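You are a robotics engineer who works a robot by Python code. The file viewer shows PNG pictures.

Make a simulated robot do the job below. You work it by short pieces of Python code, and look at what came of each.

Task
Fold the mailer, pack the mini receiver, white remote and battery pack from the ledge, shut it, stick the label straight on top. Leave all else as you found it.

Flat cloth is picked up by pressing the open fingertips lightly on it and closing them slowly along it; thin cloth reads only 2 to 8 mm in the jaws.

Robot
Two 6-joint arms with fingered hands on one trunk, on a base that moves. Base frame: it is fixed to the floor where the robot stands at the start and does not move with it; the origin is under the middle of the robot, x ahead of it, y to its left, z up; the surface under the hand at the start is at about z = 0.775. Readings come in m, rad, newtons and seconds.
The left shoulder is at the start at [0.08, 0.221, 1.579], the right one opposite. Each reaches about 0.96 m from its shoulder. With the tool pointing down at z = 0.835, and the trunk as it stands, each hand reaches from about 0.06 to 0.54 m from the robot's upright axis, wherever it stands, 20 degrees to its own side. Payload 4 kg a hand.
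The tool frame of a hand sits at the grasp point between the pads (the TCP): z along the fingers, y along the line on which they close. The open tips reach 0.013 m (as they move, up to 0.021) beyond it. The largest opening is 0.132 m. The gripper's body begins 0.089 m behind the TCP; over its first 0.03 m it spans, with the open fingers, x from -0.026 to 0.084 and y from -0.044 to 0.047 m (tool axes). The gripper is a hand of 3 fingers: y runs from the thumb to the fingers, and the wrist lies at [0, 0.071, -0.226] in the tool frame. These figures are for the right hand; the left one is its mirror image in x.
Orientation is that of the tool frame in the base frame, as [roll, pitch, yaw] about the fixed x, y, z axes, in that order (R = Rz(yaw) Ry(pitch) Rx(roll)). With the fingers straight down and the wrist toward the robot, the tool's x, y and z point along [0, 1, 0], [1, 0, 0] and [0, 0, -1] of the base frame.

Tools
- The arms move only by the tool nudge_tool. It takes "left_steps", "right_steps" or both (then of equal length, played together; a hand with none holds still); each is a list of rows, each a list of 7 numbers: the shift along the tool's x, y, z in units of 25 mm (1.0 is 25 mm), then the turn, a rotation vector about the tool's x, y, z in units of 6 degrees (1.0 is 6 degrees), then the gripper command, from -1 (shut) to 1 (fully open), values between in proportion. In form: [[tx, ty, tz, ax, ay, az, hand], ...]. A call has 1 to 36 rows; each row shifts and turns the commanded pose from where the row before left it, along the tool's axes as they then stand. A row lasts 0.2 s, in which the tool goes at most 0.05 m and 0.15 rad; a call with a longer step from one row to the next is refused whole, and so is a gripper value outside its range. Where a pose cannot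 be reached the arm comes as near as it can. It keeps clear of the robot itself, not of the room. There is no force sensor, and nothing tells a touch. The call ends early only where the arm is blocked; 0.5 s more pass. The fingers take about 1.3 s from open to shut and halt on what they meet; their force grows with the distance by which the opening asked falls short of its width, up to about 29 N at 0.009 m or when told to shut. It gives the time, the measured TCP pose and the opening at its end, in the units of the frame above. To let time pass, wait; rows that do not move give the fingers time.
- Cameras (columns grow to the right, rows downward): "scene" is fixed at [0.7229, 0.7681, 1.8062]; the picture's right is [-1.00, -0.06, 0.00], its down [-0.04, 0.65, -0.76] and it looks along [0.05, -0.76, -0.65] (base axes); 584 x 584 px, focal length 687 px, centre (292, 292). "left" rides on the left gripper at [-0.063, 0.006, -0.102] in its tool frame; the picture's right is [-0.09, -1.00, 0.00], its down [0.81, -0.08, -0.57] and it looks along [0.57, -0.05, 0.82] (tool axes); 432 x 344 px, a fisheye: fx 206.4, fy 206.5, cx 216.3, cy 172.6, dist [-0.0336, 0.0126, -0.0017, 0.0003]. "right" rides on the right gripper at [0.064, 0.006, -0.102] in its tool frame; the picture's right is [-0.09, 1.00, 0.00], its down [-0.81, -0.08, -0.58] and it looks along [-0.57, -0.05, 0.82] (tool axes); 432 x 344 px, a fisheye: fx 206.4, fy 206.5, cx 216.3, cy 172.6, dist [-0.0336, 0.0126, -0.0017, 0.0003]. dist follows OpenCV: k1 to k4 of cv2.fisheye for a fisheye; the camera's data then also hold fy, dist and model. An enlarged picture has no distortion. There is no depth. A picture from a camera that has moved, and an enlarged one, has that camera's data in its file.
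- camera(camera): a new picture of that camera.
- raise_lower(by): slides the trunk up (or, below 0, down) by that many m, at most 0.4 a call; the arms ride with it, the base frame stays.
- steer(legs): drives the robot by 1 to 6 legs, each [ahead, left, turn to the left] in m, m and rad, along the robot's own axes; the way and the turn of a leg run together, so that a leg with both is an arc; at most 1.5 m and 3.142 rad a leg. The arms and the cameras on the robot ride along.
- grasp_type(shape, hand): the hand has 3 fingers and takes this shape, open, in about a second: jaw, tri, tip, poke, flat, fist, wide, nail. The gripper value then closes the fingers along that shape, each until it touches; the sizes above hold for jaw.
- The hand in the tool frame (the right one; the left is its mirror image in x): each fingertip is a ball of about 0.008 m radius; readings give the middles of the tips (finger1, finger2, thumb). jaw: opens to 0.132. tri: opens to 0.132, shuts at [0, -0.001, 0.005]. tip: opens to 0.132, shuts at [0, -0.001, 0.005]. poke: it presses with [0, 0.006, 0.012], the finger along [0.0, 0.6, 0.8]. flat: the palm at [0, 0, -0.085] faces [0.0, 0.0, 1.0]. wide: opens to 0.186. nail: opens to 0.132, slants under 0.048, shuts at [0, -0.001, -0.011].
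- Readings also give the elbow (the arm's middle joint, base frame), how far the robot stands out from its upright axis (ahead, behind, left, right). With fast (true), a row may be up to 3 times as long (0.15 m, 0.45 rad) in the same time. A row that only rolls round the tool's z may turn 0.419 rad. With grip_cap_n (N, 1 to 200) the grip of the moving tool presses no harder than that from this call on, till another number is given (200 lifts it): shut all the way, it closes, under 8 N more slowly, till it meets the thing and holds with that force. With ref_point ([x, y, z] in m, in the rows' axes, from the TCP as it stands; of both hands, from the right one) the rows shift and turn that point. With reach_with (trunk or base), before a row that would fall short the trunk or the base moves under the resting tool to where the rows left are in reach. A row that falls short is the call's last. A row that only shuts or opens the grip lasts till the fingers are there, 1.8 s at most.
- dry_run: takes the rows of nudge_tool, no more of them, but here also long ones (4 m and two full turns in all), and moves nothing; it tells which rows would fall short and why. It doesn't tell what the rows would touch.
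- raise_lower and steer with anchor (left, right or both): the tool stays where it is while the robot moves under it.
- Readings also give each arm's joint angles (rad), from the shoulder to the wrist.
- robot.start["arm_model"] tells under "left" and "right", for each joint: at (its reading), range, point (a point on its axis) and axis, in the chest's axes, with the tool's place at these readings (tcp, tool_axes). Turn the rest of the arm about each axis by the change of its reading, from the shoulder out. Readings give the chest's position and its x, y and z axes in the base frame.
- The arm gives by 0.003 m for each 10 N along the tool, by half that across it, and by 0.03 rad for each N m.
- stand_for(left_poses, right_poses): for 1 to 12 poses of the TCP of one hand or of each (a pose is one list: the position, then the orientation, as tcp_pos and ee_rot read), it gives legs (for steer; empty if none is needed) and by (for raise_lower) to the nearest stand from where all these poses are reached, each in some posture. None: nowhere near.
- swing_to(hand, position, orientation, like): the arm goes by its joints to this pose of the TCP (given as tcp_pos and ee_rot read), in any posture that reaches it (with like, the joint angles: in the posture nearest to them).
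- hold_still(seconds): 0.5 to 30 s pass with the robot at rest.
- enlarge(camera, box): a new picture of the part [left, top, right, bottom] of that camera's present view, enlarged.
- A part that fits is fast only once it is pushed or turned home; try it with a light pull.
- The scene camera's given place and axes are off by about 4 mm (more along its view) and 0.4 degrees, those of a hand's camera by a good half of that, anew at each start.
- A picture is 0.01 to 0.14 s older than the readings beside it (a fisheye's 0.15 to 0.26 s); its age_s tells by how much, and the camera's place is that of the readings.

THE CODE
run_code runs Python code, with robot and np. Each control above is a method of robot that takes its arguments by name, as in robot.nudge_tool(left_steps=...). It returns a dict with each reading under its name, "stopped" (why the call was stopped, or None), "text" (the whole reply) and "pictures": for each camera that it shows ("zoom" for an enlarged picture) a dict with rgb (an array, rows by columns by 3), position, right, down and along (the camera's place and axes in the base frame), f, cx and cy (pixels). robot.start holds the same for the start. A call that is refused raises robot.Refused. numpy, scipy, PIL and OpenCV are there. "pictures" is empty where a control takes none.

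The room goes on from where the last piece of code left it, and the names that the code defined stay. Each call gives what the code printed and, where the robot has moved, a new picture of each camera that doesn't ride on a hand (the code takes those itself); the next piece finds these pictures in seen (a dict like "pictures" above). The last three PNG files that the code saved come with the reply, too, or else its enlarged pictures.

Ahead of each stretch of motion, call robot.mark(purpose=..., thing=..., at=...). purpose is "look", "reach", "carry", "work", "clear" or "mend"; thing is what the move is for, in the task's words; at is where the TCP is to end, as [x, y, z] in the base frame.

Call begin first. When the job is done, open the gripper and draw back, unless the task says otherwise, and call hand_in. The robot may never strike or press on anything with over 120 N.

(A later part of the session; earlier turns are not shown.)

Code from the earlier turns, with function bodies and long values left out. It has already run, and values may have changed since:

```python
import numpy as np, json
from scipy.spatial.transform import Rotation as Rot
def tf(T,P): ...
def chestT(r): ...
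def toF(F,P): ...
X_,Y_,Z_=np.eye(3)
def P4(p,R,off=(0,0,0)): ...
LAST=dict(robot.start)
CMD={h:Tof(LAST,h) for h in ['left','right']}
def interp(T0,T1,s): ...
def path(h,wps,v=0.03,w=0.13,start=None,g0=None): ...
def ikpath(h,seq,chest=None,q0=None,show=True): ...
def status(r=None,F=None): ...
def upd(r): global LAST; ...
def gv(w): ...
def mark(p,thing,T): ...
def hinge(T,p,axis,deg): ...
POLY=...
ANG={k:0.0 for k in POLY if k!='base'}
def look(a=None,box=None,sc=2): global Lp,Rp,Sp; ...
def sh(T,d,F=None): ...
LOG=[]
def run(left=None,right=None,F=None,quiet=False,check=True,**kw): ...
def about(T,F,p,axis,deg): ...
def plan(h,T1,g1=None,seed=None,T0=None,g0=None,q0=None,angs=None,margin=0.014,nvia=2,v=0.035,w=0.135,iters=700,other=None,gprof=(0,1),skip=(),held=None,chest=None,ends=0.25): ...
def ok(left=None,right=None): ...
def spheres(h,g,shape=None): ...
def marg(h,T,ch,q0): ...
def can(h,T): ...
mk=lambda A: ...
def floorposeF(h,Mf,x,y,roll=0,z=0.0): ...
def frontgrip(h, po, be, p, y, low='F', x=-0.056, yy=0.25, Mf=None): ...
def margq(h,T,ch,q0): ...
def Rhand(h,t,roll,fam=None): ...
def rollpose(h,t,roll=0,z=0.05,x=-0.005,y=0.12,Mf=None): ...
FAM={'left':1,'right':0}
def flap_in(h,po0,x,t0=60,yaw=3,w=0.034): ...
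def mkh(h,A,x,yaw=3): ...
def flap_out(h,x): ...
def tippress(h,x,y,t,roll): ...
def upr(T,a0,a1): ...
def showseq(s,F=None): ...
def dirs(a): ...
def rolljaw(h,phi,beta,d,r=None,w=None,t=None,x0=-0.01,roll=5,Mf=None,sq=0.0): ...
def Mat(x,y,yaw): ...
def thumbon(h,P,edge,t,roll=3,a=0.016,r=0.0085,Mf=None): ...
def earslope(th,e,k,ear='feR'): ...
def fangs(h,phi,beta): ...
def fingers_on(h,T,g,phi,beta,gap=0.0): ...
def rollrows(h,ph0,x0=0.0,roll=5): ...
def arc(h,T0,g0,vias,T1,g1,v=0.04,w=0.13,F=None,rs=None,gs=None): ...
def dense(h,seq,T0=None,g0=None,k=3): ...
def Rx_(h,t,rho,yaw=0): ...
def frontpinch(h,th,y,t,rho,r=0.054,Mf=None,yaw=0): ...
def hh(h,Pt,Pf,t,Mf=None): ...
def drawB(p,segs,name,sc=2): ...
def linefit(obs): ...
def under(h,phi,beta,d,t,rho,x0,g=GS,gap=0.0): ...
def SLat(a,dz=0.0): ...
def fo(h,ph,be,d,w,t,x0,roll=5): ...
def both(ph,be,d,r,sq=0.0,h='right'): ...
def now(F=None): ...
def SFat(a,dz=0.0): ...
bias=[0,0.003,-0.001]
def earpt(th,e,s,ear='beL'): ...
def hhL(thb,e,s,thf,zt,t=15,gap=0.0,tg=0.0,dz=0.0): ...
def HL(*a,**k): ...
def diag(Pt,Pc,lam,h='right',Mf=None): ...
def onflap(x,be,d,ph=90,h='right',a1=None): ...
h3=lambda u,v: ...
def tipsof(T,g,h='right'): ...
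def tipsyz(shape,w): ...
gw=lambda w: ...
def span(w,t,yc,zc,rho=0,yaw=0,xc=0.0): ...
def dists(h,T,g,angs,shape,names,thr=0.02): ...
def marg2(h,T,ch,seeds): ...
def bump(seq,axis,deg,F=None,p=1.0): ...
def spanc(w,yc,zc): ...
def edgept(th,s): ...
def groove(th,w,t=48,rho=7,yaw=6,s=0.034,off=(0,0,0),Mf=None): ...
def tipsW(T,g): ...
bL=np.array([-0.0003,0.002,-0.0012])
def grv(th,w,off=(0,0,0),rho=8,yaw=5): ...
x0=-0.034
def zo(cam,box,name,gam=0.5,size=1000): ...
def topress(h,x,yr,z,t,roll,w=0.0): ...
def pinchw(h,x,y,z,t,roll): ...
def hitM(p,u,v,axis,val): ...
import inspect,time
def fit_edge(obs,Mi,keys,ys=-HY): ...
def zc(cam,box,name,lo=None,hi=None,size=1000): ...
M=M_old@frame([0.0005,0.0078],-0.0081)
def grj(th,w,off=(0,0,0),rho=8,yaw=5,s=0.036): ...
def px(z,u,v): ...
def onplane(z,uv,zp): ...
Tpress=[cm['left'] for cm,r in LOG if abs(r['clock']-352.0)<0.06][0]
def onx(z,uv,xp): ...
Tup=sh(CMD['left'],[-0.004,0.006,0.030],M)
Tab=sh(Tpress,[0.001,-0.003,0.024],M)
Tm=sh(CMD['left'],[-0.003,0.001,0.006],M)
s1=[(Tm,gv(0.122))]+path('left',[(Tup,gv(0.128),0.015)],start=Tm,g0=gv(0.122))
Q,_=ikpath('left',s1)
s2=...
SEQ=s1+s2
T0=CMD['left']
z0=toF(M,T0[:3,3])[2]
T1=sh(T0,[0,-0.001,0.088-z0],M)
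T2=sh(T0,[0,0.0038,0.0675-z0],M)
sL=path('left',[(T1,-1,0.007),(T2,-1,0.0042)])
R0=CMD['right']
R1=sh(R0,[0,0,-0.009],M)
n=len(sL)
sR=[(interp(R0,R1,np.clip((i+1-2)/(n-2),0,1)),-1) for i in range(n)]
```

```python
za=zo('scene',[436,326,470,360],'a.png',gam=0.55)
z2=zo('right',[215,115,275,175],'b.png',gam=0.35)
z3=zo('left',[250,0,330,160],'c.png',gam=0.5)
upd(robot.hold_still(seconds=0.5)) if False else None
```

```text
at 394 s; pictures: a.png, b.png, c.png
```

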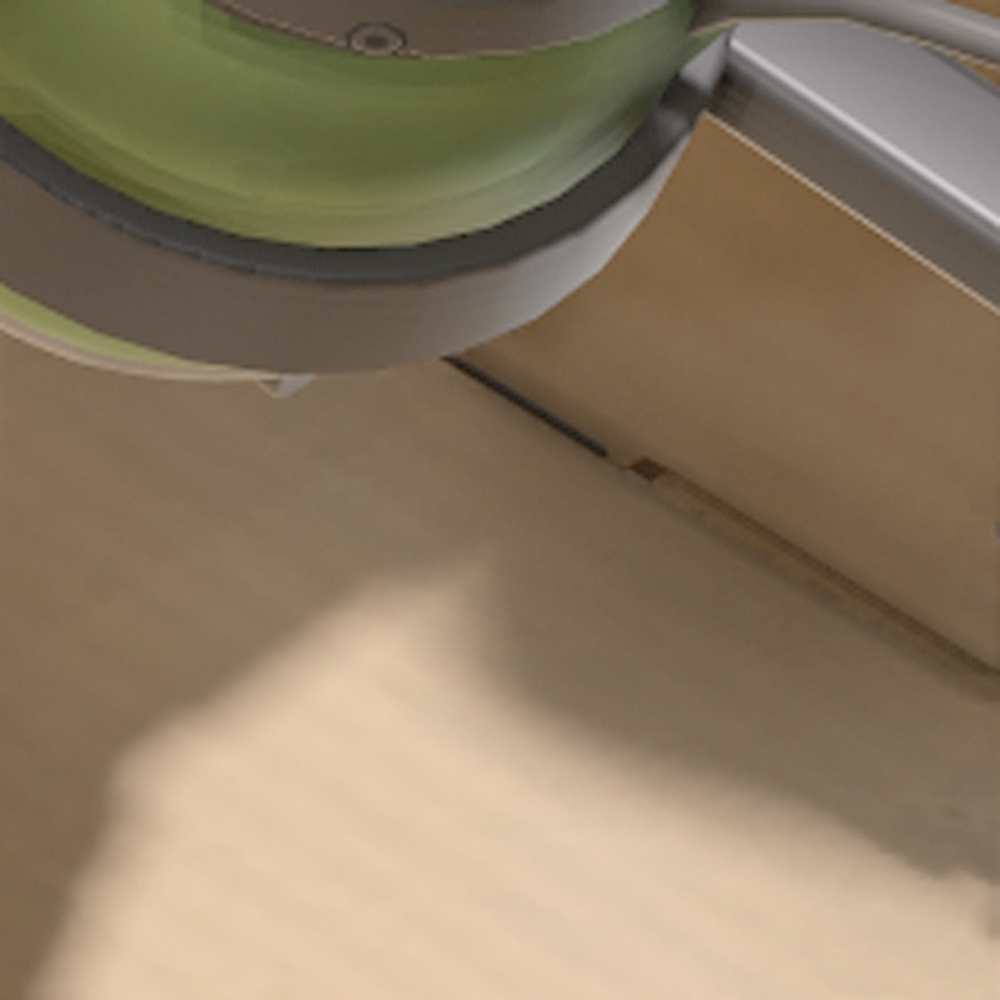

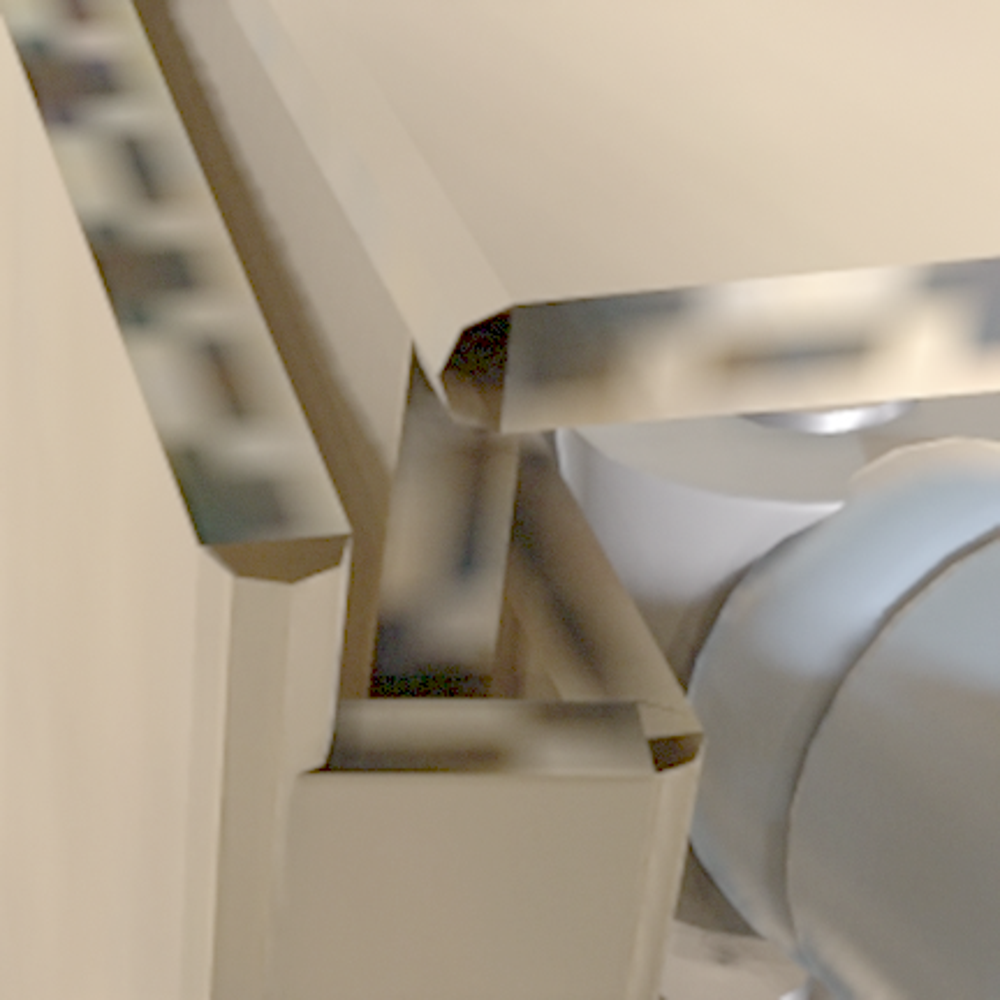

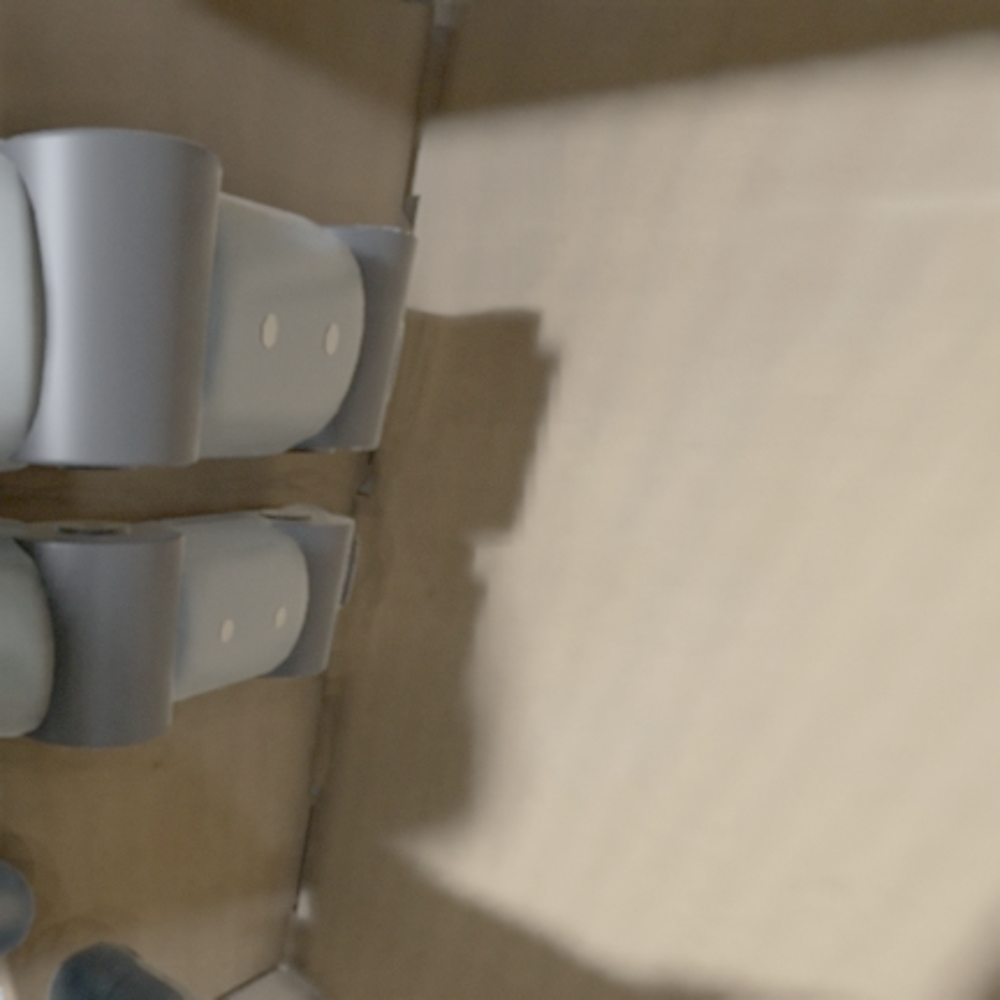

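```python
def spine(z,ow_out,ow_low,s0,s1,xo=-0.0765):
    a=onx(z,ow_out,xo)-onx(z,ow_low,xo);d=onx(z,s1,xo+0.003)-onx(z,s0,xo+0.003)
    aw=np.degrees(np.arctan2(a[1],a[0]));ad=np.degrees(np.arctan2(d[1],d[0]));print('wall dir %.1f spine dir %.1f -> a1 %.1f  len %.2f'%(aw,ad,aw-ad,np.linalg.norm(d)))
spine(z2,(203,543),(0,12),(298,772),(655,771))
spine(z2,(350,533),(133,0),(340,700),(638,702))
```

```text
wall dir 100.0 spine dir 22.5 -> a1 77.6  len 6.18
wall dir 101.1 spine dir 23.5 -> a1 77.7  len 5.28
at 394 s; pictures: none, as the robot has not moved
```

```python
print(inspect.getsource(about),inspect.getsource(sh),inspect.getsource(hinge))
R0=CMD['right'];print(Rot.from_matrix((M[:3,:3].T@R0[:3,:3])@Rhand('right',20,5).T).as_rotvec(degrees=True))
Pm=toF(M,R0[:3,3])
for t in (20,15,10,5,0):
    T=M@P4(Pm+[0,0,-0.006],Rhand('right',t,5));print('R',t,marg2('right',T,chestT(LAST),[LAST['right_joint angles']])[:2],can('right',T))
for t in (46,38,30,22):
  o=[]
  for roll in (15,8,0):
    T,g=topress('left',0.025,-0.118,0.088,t,roll);m=marg2('left',T,chestT(LAST),[LAST['left_joint angles']])
    Cc,Rr=spheres('left',-1);Co,Ro=spheres('right',-0.85);d=(np.linalg.norm(tf(T,Cc)[:,None]-tf(CMD['right'],Co)[None],axis=2)-Rr[:,None]-Ro[None]).min()
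    o.append((roll,round(m[0],2),int(m[1]),can('left',T),round(d*1000),list(dists('left',T,g,None,'jaw',['lid','back','dustR','tuck']).items())[:1]))
  print('L',t,o)
```

```text
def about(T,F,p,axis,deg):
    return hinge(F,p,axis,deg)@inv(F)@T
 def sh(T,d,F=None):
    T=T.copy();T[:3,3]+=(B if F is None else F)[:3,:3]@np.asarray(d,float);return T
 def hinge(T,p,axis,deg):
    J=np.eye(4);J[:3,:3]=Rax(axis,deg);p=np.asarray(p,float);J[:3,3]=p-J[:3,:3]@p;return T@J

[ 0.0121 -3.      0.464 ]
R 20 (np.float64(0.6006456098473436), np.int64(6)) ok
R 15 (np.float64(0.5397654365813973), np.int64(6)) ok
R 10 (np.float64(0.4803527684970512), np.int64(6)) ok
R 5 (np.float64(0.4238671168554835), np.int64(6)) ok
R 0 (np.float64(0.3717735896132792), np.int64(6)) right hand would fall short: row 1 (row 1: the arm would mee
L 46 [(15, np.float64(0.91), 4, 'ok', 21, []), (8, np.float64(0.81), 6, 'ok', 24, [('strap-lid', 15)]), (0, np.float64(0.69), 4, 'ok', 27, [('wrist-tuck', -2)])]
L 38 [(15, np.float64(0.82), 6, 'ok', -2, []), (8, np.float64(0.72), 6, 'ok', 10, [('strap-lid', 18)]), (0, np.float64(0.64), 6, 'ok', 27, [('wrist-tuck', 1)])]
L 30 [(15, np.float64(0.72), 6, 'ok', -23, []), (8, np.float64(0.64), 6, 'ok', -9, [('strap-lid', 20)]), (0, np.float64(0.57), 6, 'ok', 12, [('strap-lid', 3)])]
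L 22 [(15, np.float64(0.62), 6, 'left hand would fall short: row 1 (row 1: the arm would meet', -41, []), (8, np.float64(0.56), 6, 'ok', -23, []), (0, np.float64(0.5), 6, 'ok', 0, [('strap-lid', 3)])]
at 394 s; pictures: scene
```

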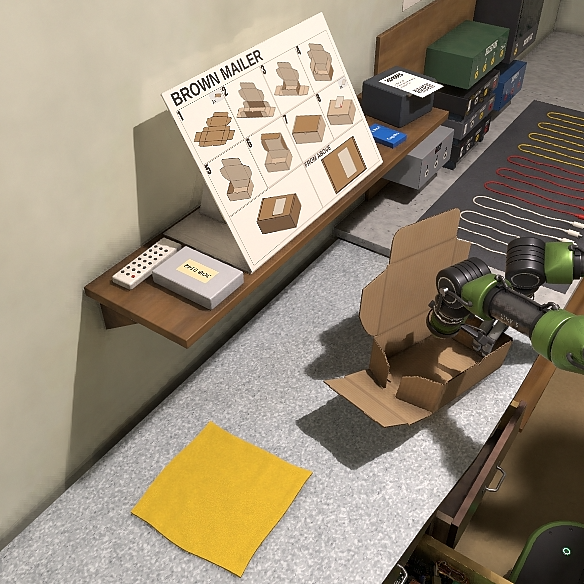

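```python
R0=CMD['right'];Pm=toF(M,R0[:3,3])
R1=sh(about(R0,M,Pm+[0,-0.004,0.006],X_,-6),[0,0,-0.008],M)
print(Rot.from_matrix((M[:3,:3].T@R1[:3,:3])@Rhand('right',14,5).T).as_rotvec(degrees=True))
L0=CMD['left'];L1=sh(L0,[0,0.003,0],M)
sR=[(R0,-1)]+[(interp(R0,R1,s),-1) for s in (0.25,0.5,0.75,1)]
sL=[(L0,-1)]+[(interp(L0,L1,s),-1) for s in (0.25,0.5,0.75,1)]
if ok(left=sL,right=sR):
    mark('work','mailer',R1)
    run(left=sL,right=sR,F=M,grip_cap_n=28)
    za=zo('scene',[436,326,470,360],'a.png',gam=0.55)
    z2=zo('right',[200,105,275,180],'b.png',gam=0.35)
```

```text
[-0.0242 -2.9079  1.2963]
['every row is in reach']
left tcp [ 0.0244 -0.1027  0.0779] meas-cmd(mm) [ 2.5 -2.2 10.4] ang 1.04 w 0.0001 tips [[0.0116, -0.1229, 0.084], [0.0363, -0.1096, 0.0815], [0.025, -0.1049, 0.0759]]
right tcp [-0.0332 -0.1251  0.0228] meas-cmd(mm) [ 0.5 -3.  12.6] ang 0.63 w 0.0129 tips [[-0.0455, -0.113, 0.021], [-0.0209, -0.1142, 0.0235], [-0.0324, -0.1342, 0.0196]]
stopped None clock 395.2
chest tilt [0.0016 0.    ]
at 395 s; pictures: scene, a.png, b.png
```

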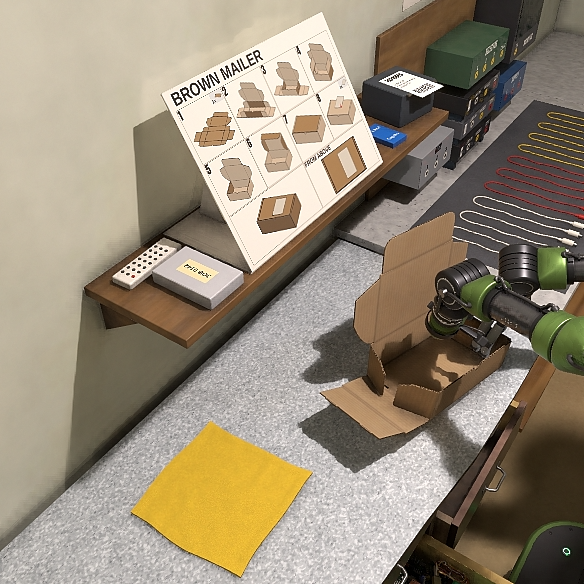

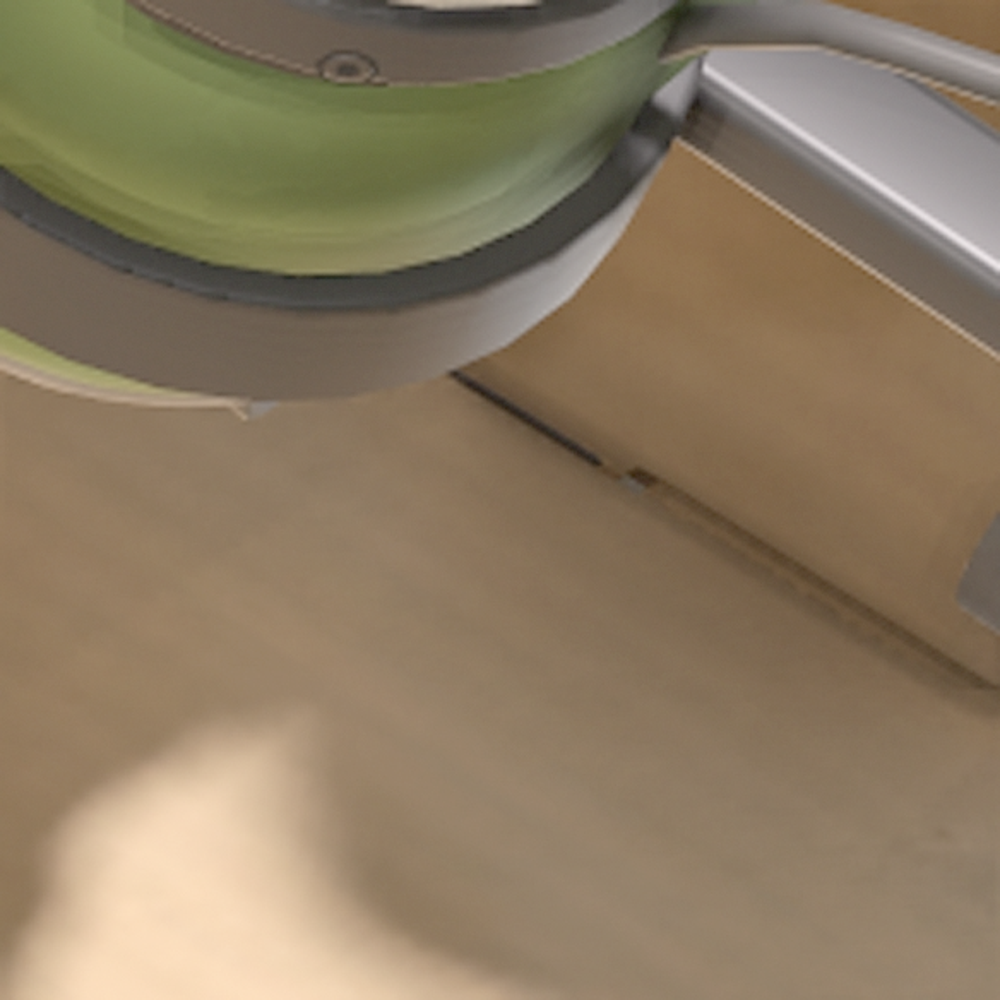

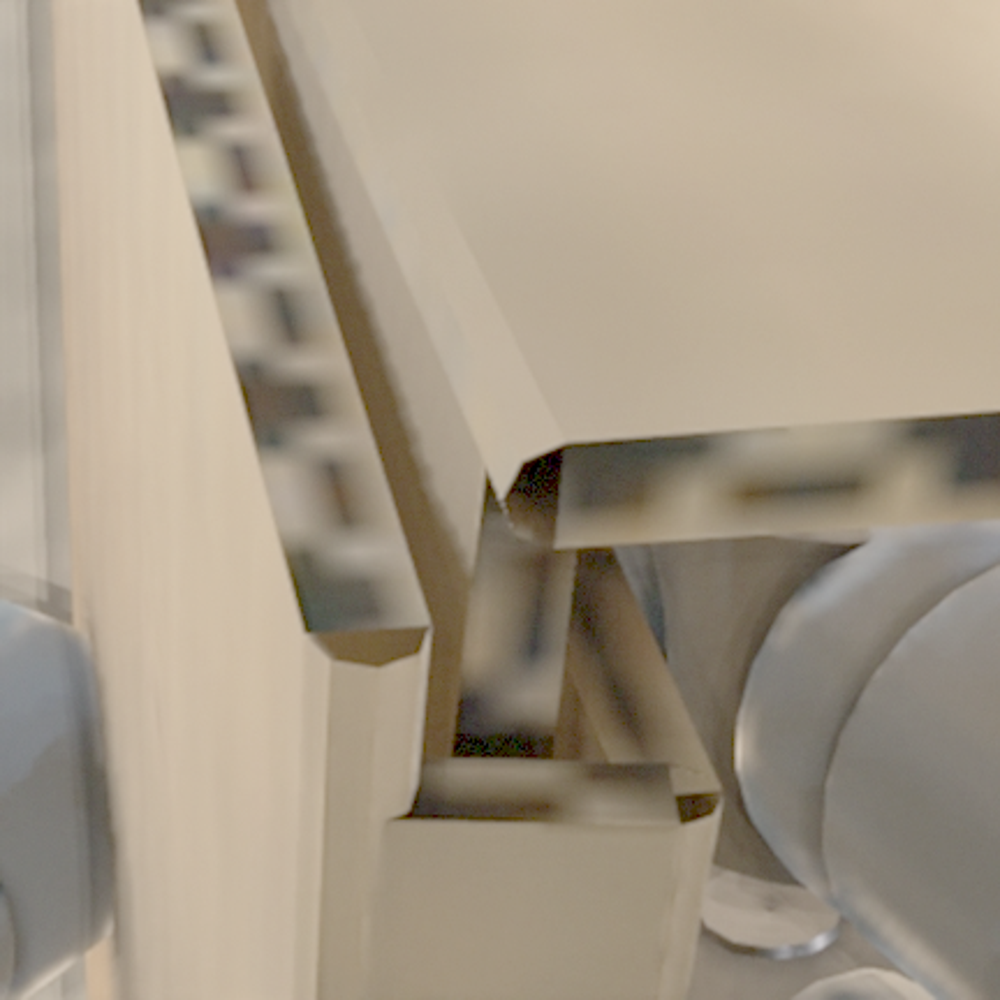

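```python
spine(z2,(305,631),(141,0),(388,818),(680,823))
spine(z2,(430,628),(236,0),(420,758),(668,764))
za=zo('scene',[436,326,470,360],'a.png',gam=0.55)
z2=zo('right',[200,105,275,180],'b.png',gam=0.35)
status(F=M)
```

```text
wall dir 97.4 spine dir 18.6 -> a1 78.8  len 6.17
wall dir 97.8 spine dir 19.3 -> a1 78.4  len 5.37
left tcp [ 0.0244 -0.1027  0.0779] meas-cmd(mm) [ 2.5 -2.2 10.4] ang 1.04 w 0.0001 tips [[0.0116, -0.1229, 0.084], [0.0363, -0.1096, 0.0815], [0.025, -0.1049, 0.0759]]
right tcp [-0.0332 -0.1251  0.0228] meas-cmd(mm) [ 0.5 -3.  12.6] ang 0.63 w 0.0129 tips [[-0.0455, -0.113, 0.021], [-0.0209, -0.1142, 0.0235], [-0.0324, -0.1342, 0.0196]]
stopped None clock 395.2
at 395 s; pictures: a.png, b.png
```

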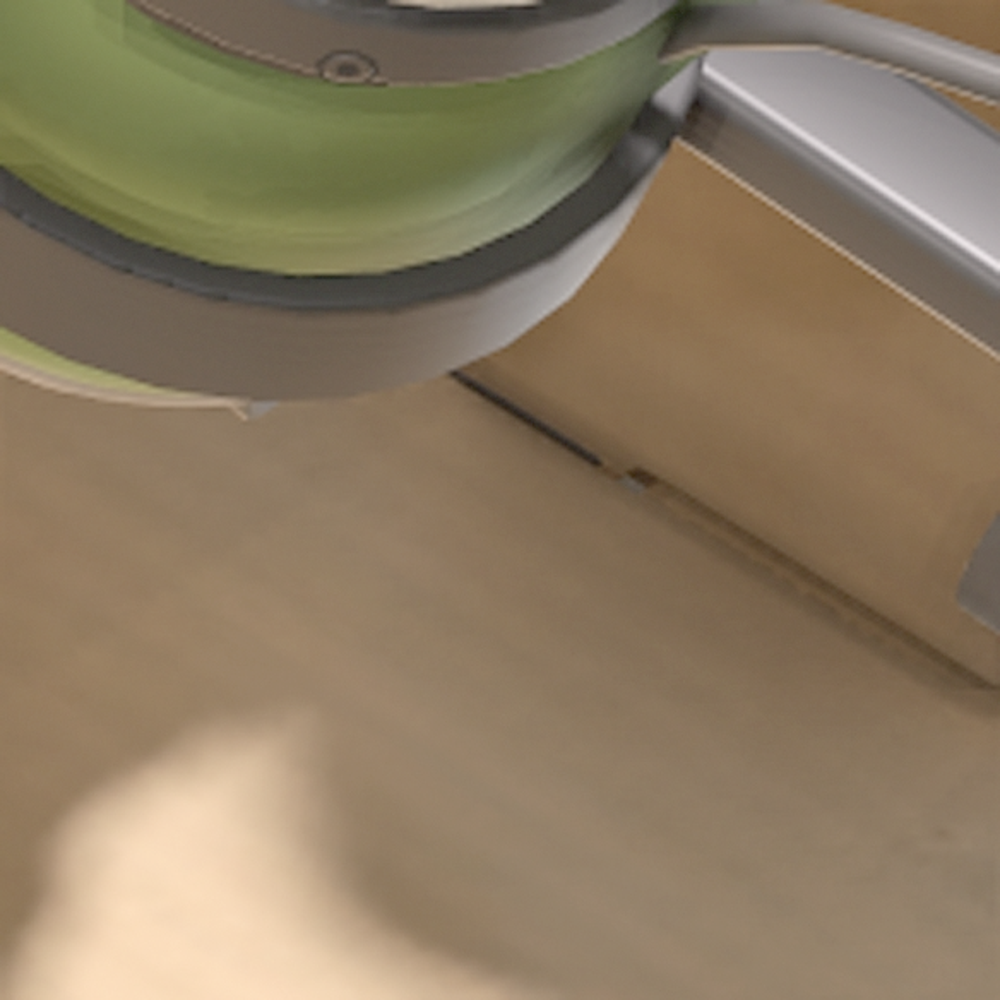

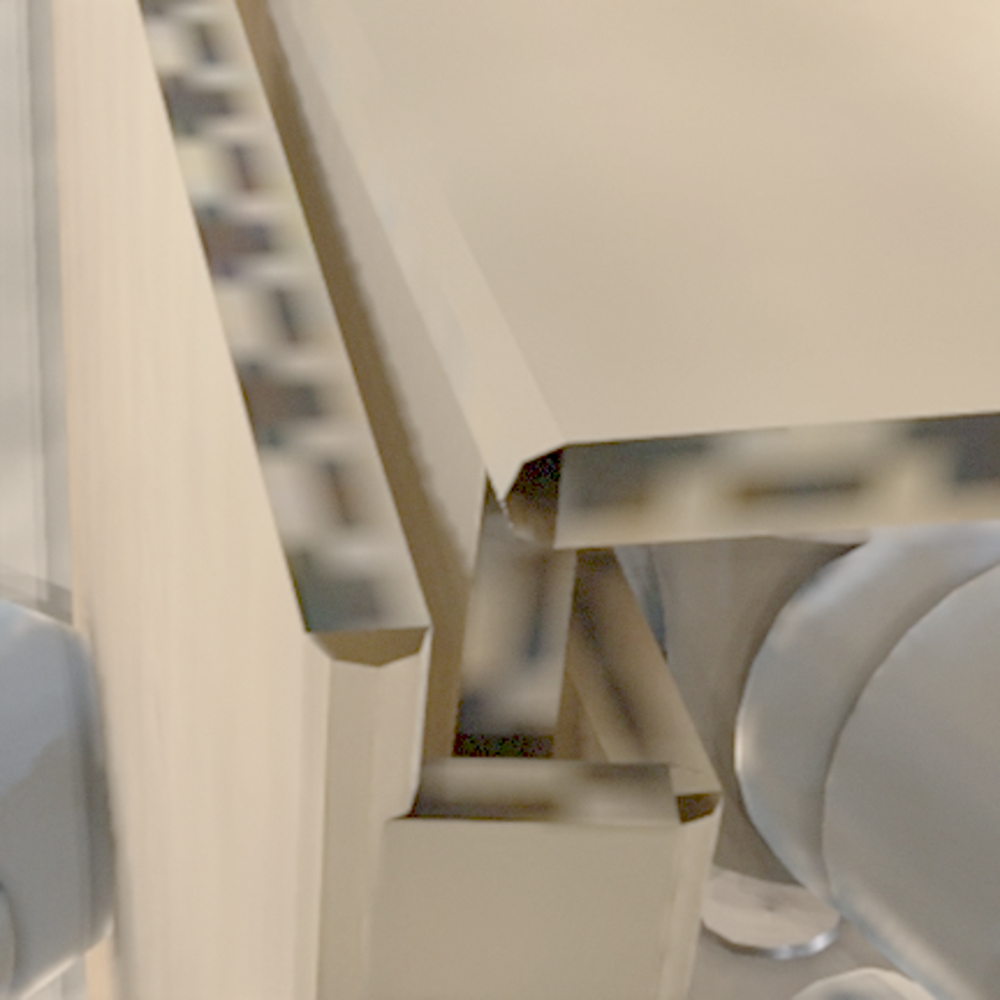

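```python
L0=CMD['left'];p=toF(M,L0[:3,3]);print(p)
L1=sh(L0,[0,-0.1055-p[1],0.086-p[2]],M);L2=sh(L0,[0,-0.1045-p[1],0.100-p[2]],M)
sL=path('left',[(L1,-1,0.004),(L2,-1,0.008)])
R0=CMD['right'];R1=sh(R0,[0,0.002,0.0105],M);n=len(sL)
sR=[(interp(R0,R1,min(1,(i+1)/5)),-1) for i in range(n)]
mark('work','mailer',L2)
run(left=sL,right=sR,F=M,grip_cap_n=10)
za=zo('scene',[436,326,470,360],'a.png',gam=0.55)
z2=zo('right',[215,105,290,180],'b.png',gam=0.35)
```

```text
[ 0.0219 -0.1006  0.0675]
left tcp [ 0.0217 -0.1088  0.1015] meas-cmd(mm) [-0.2 -4.3  1.5] ang 0.21 w 0.0001 tips [[0.0103, -0.1144, 0.0991], [0.0331, -0.1135, 0.1041], [0.0222, -0.1096, 0.0998]]
right tcp [-0.0349 -0.1222  0.0252] meas-cmd(mm) [-1.2 -2.1  4.5] ang 0.15 w 0.0114 tips [[-0.0467, -0.109, 0.0221], [-0.0236, -0.1087, 0.0247], [-0.0341, -0.1313, 0.0221]]
stopped None clock 397.3
chest tilt [-0.0017  0.0005]
at 397 s; pictures: scene, a.png, b.png
```

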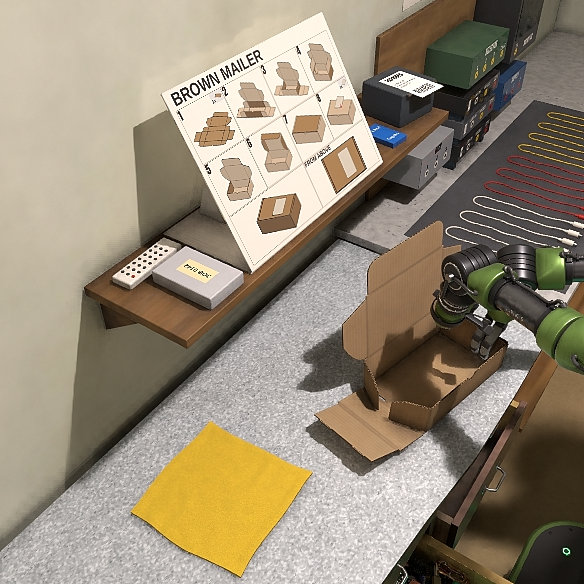

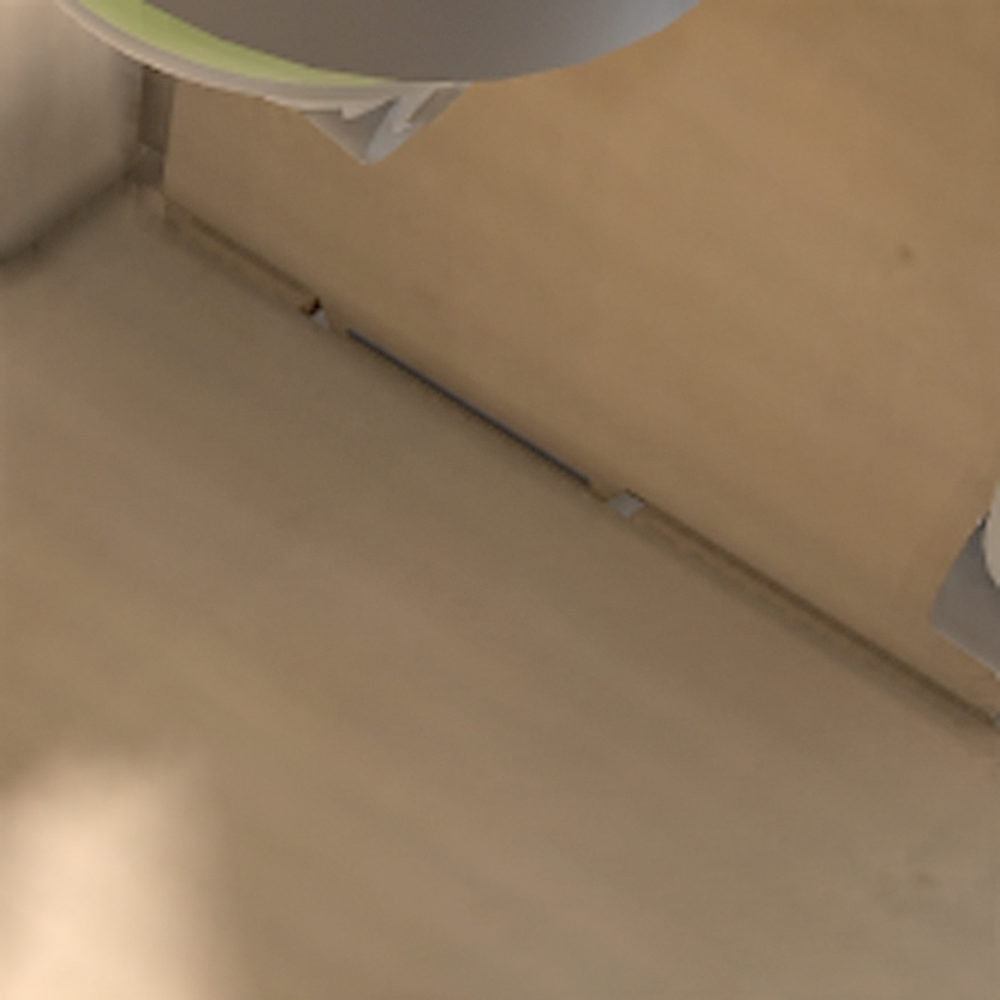

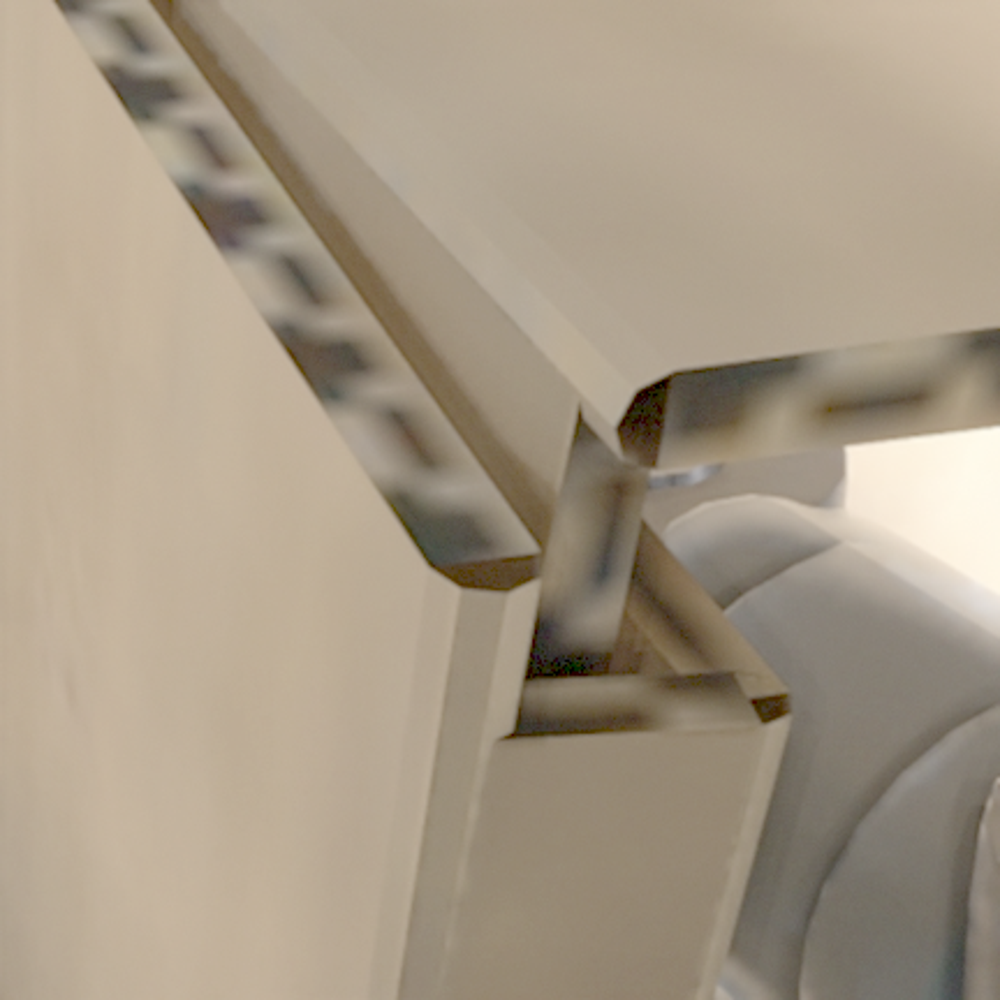

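```python
spine(z2,(430,565),(55,0),(497,739),(765,724))
spine(z2,(540,553),(150,0),(527,678),(735,672))
```

```text
wall dir 90.0 spine dir 11.7 -> a1 78.2  len 6.02
wall dir 90.6 spine dir 14.2 -> a1 76.3  len 4.75
at 397 s; pictures: none, as the robot has not moved
```

```python
R1=sh(CMD['right'],[0,0,0.004],M)
mark('clear','mailer',R1)
run(right=[(R1,gv(0.02)),(R1,gv(0.026))],F=M)
za=zo('scene',[436,326,470,360],'a.png',gam=0.55)
z2=zo('right',[215,105,290,180],'b.png',gam=0.35)
z1=zo('scene',[340,290,520,470],'c.png',gam=0.7)
```

```text
left tcp [ 0.0219 -0.1083  0.1012] meas-cmd(mm) [ 0.  -3.8  1.2] ang 0.16 w 0.0001 tips [[0.0105, -0.1139, 0.0988], [0.0334, -0.113, 0.1038], [0.0224, -0.1091, 0.0995]]
right tcp [-0.0353 -0.121   0.0258] meas-cmd(mm) [-1.6 -0.8  1.1] ang 0.06 w 0.0254 tips [[-0.0479, -0.0994, 0.0239], [-0.0241, -0.0989, 0.0266], [-0.0335, -0.1406, 0.0167]]
stopped None clock 398.4
chest tilt [-0.0019  0.0003]
at 398 s; pictures: scene, a.png, b.png, c.png
```

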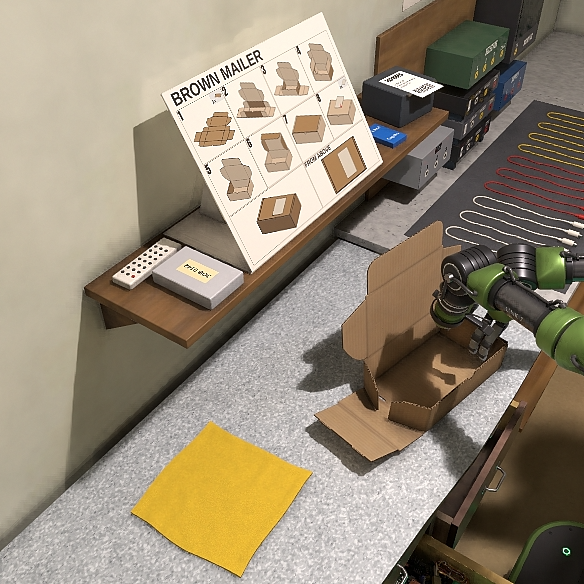

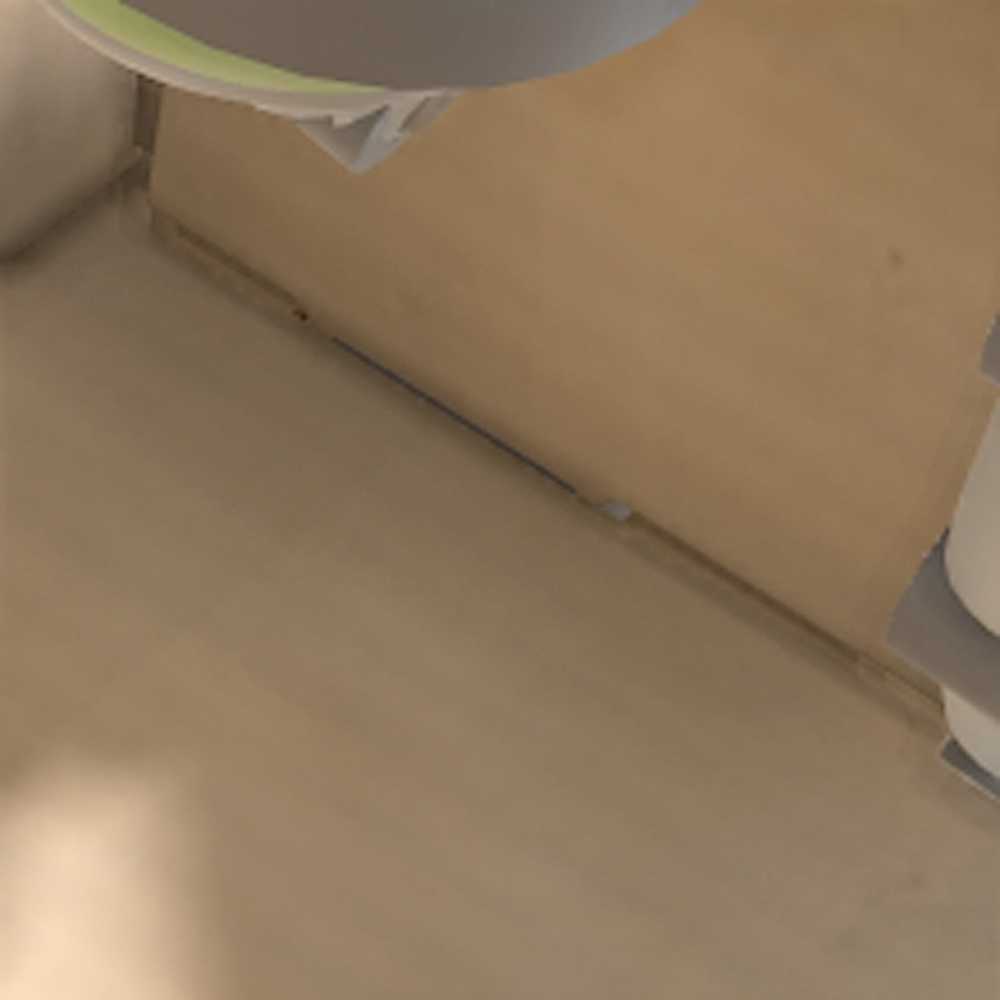

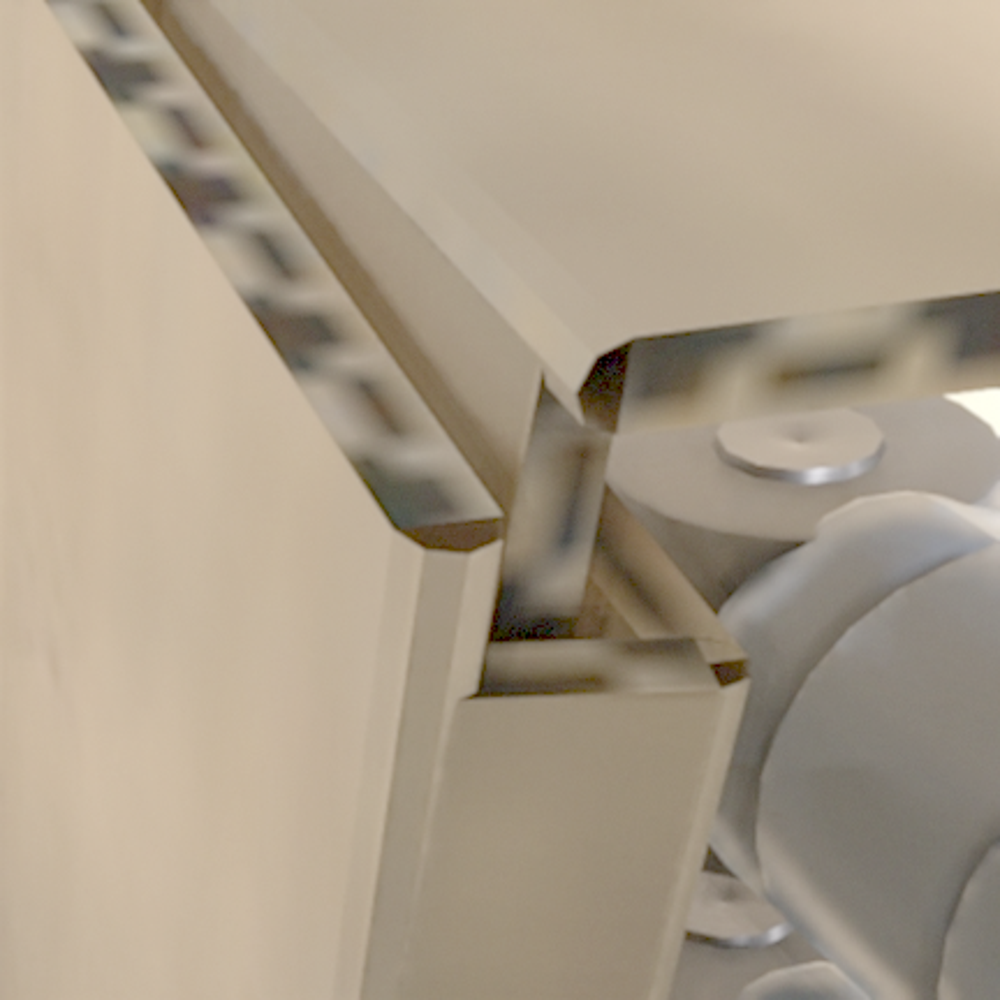

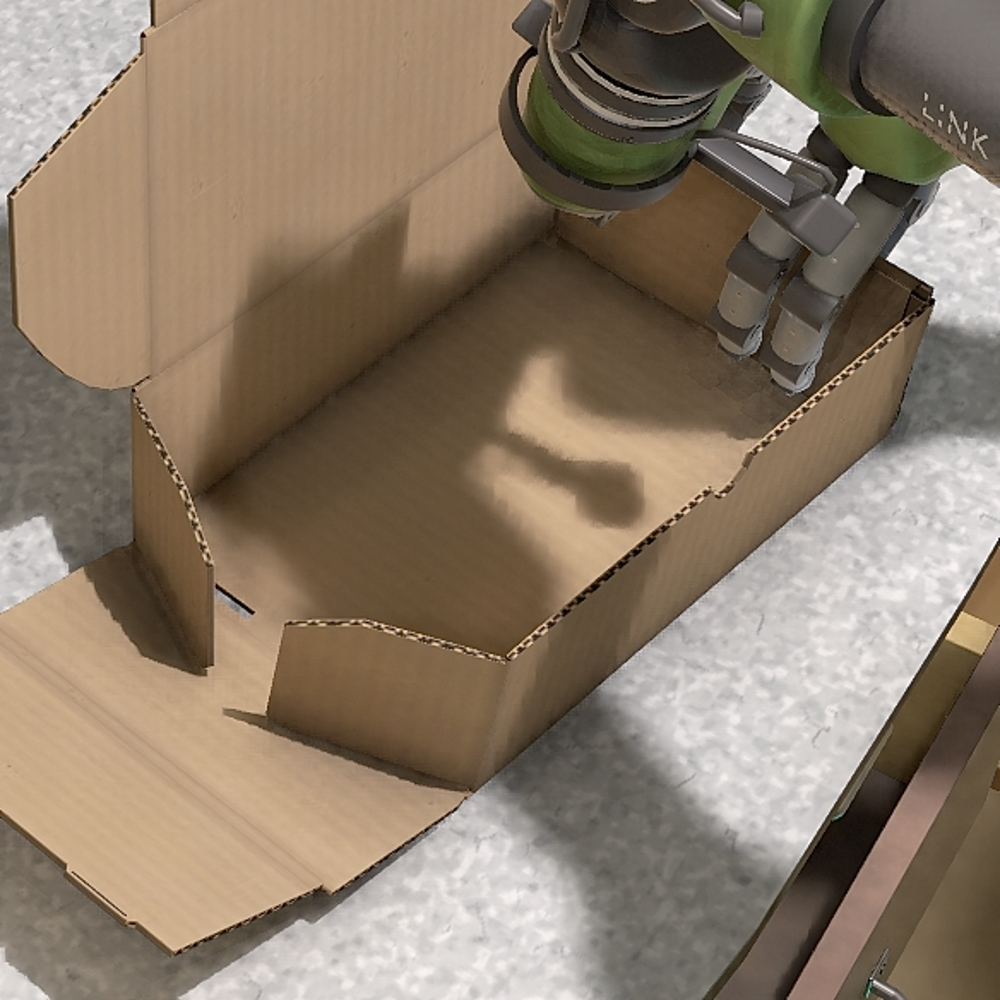

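```python
print(x0,bias,bL,FAM)
ANG.update(front=87,back=88.5,outL=9,inL=5,feL=66,beL=68,spR=78,inR=102,outR=90)
look(None,[305,290,525,510])
```

```text
-0.034 [0, 0.003, -0.001] [-0.0003  0.002  -0.0012] {'left': 1, 'right': 1}
at 398 s; pictures: s.png, l.png, r.png
```

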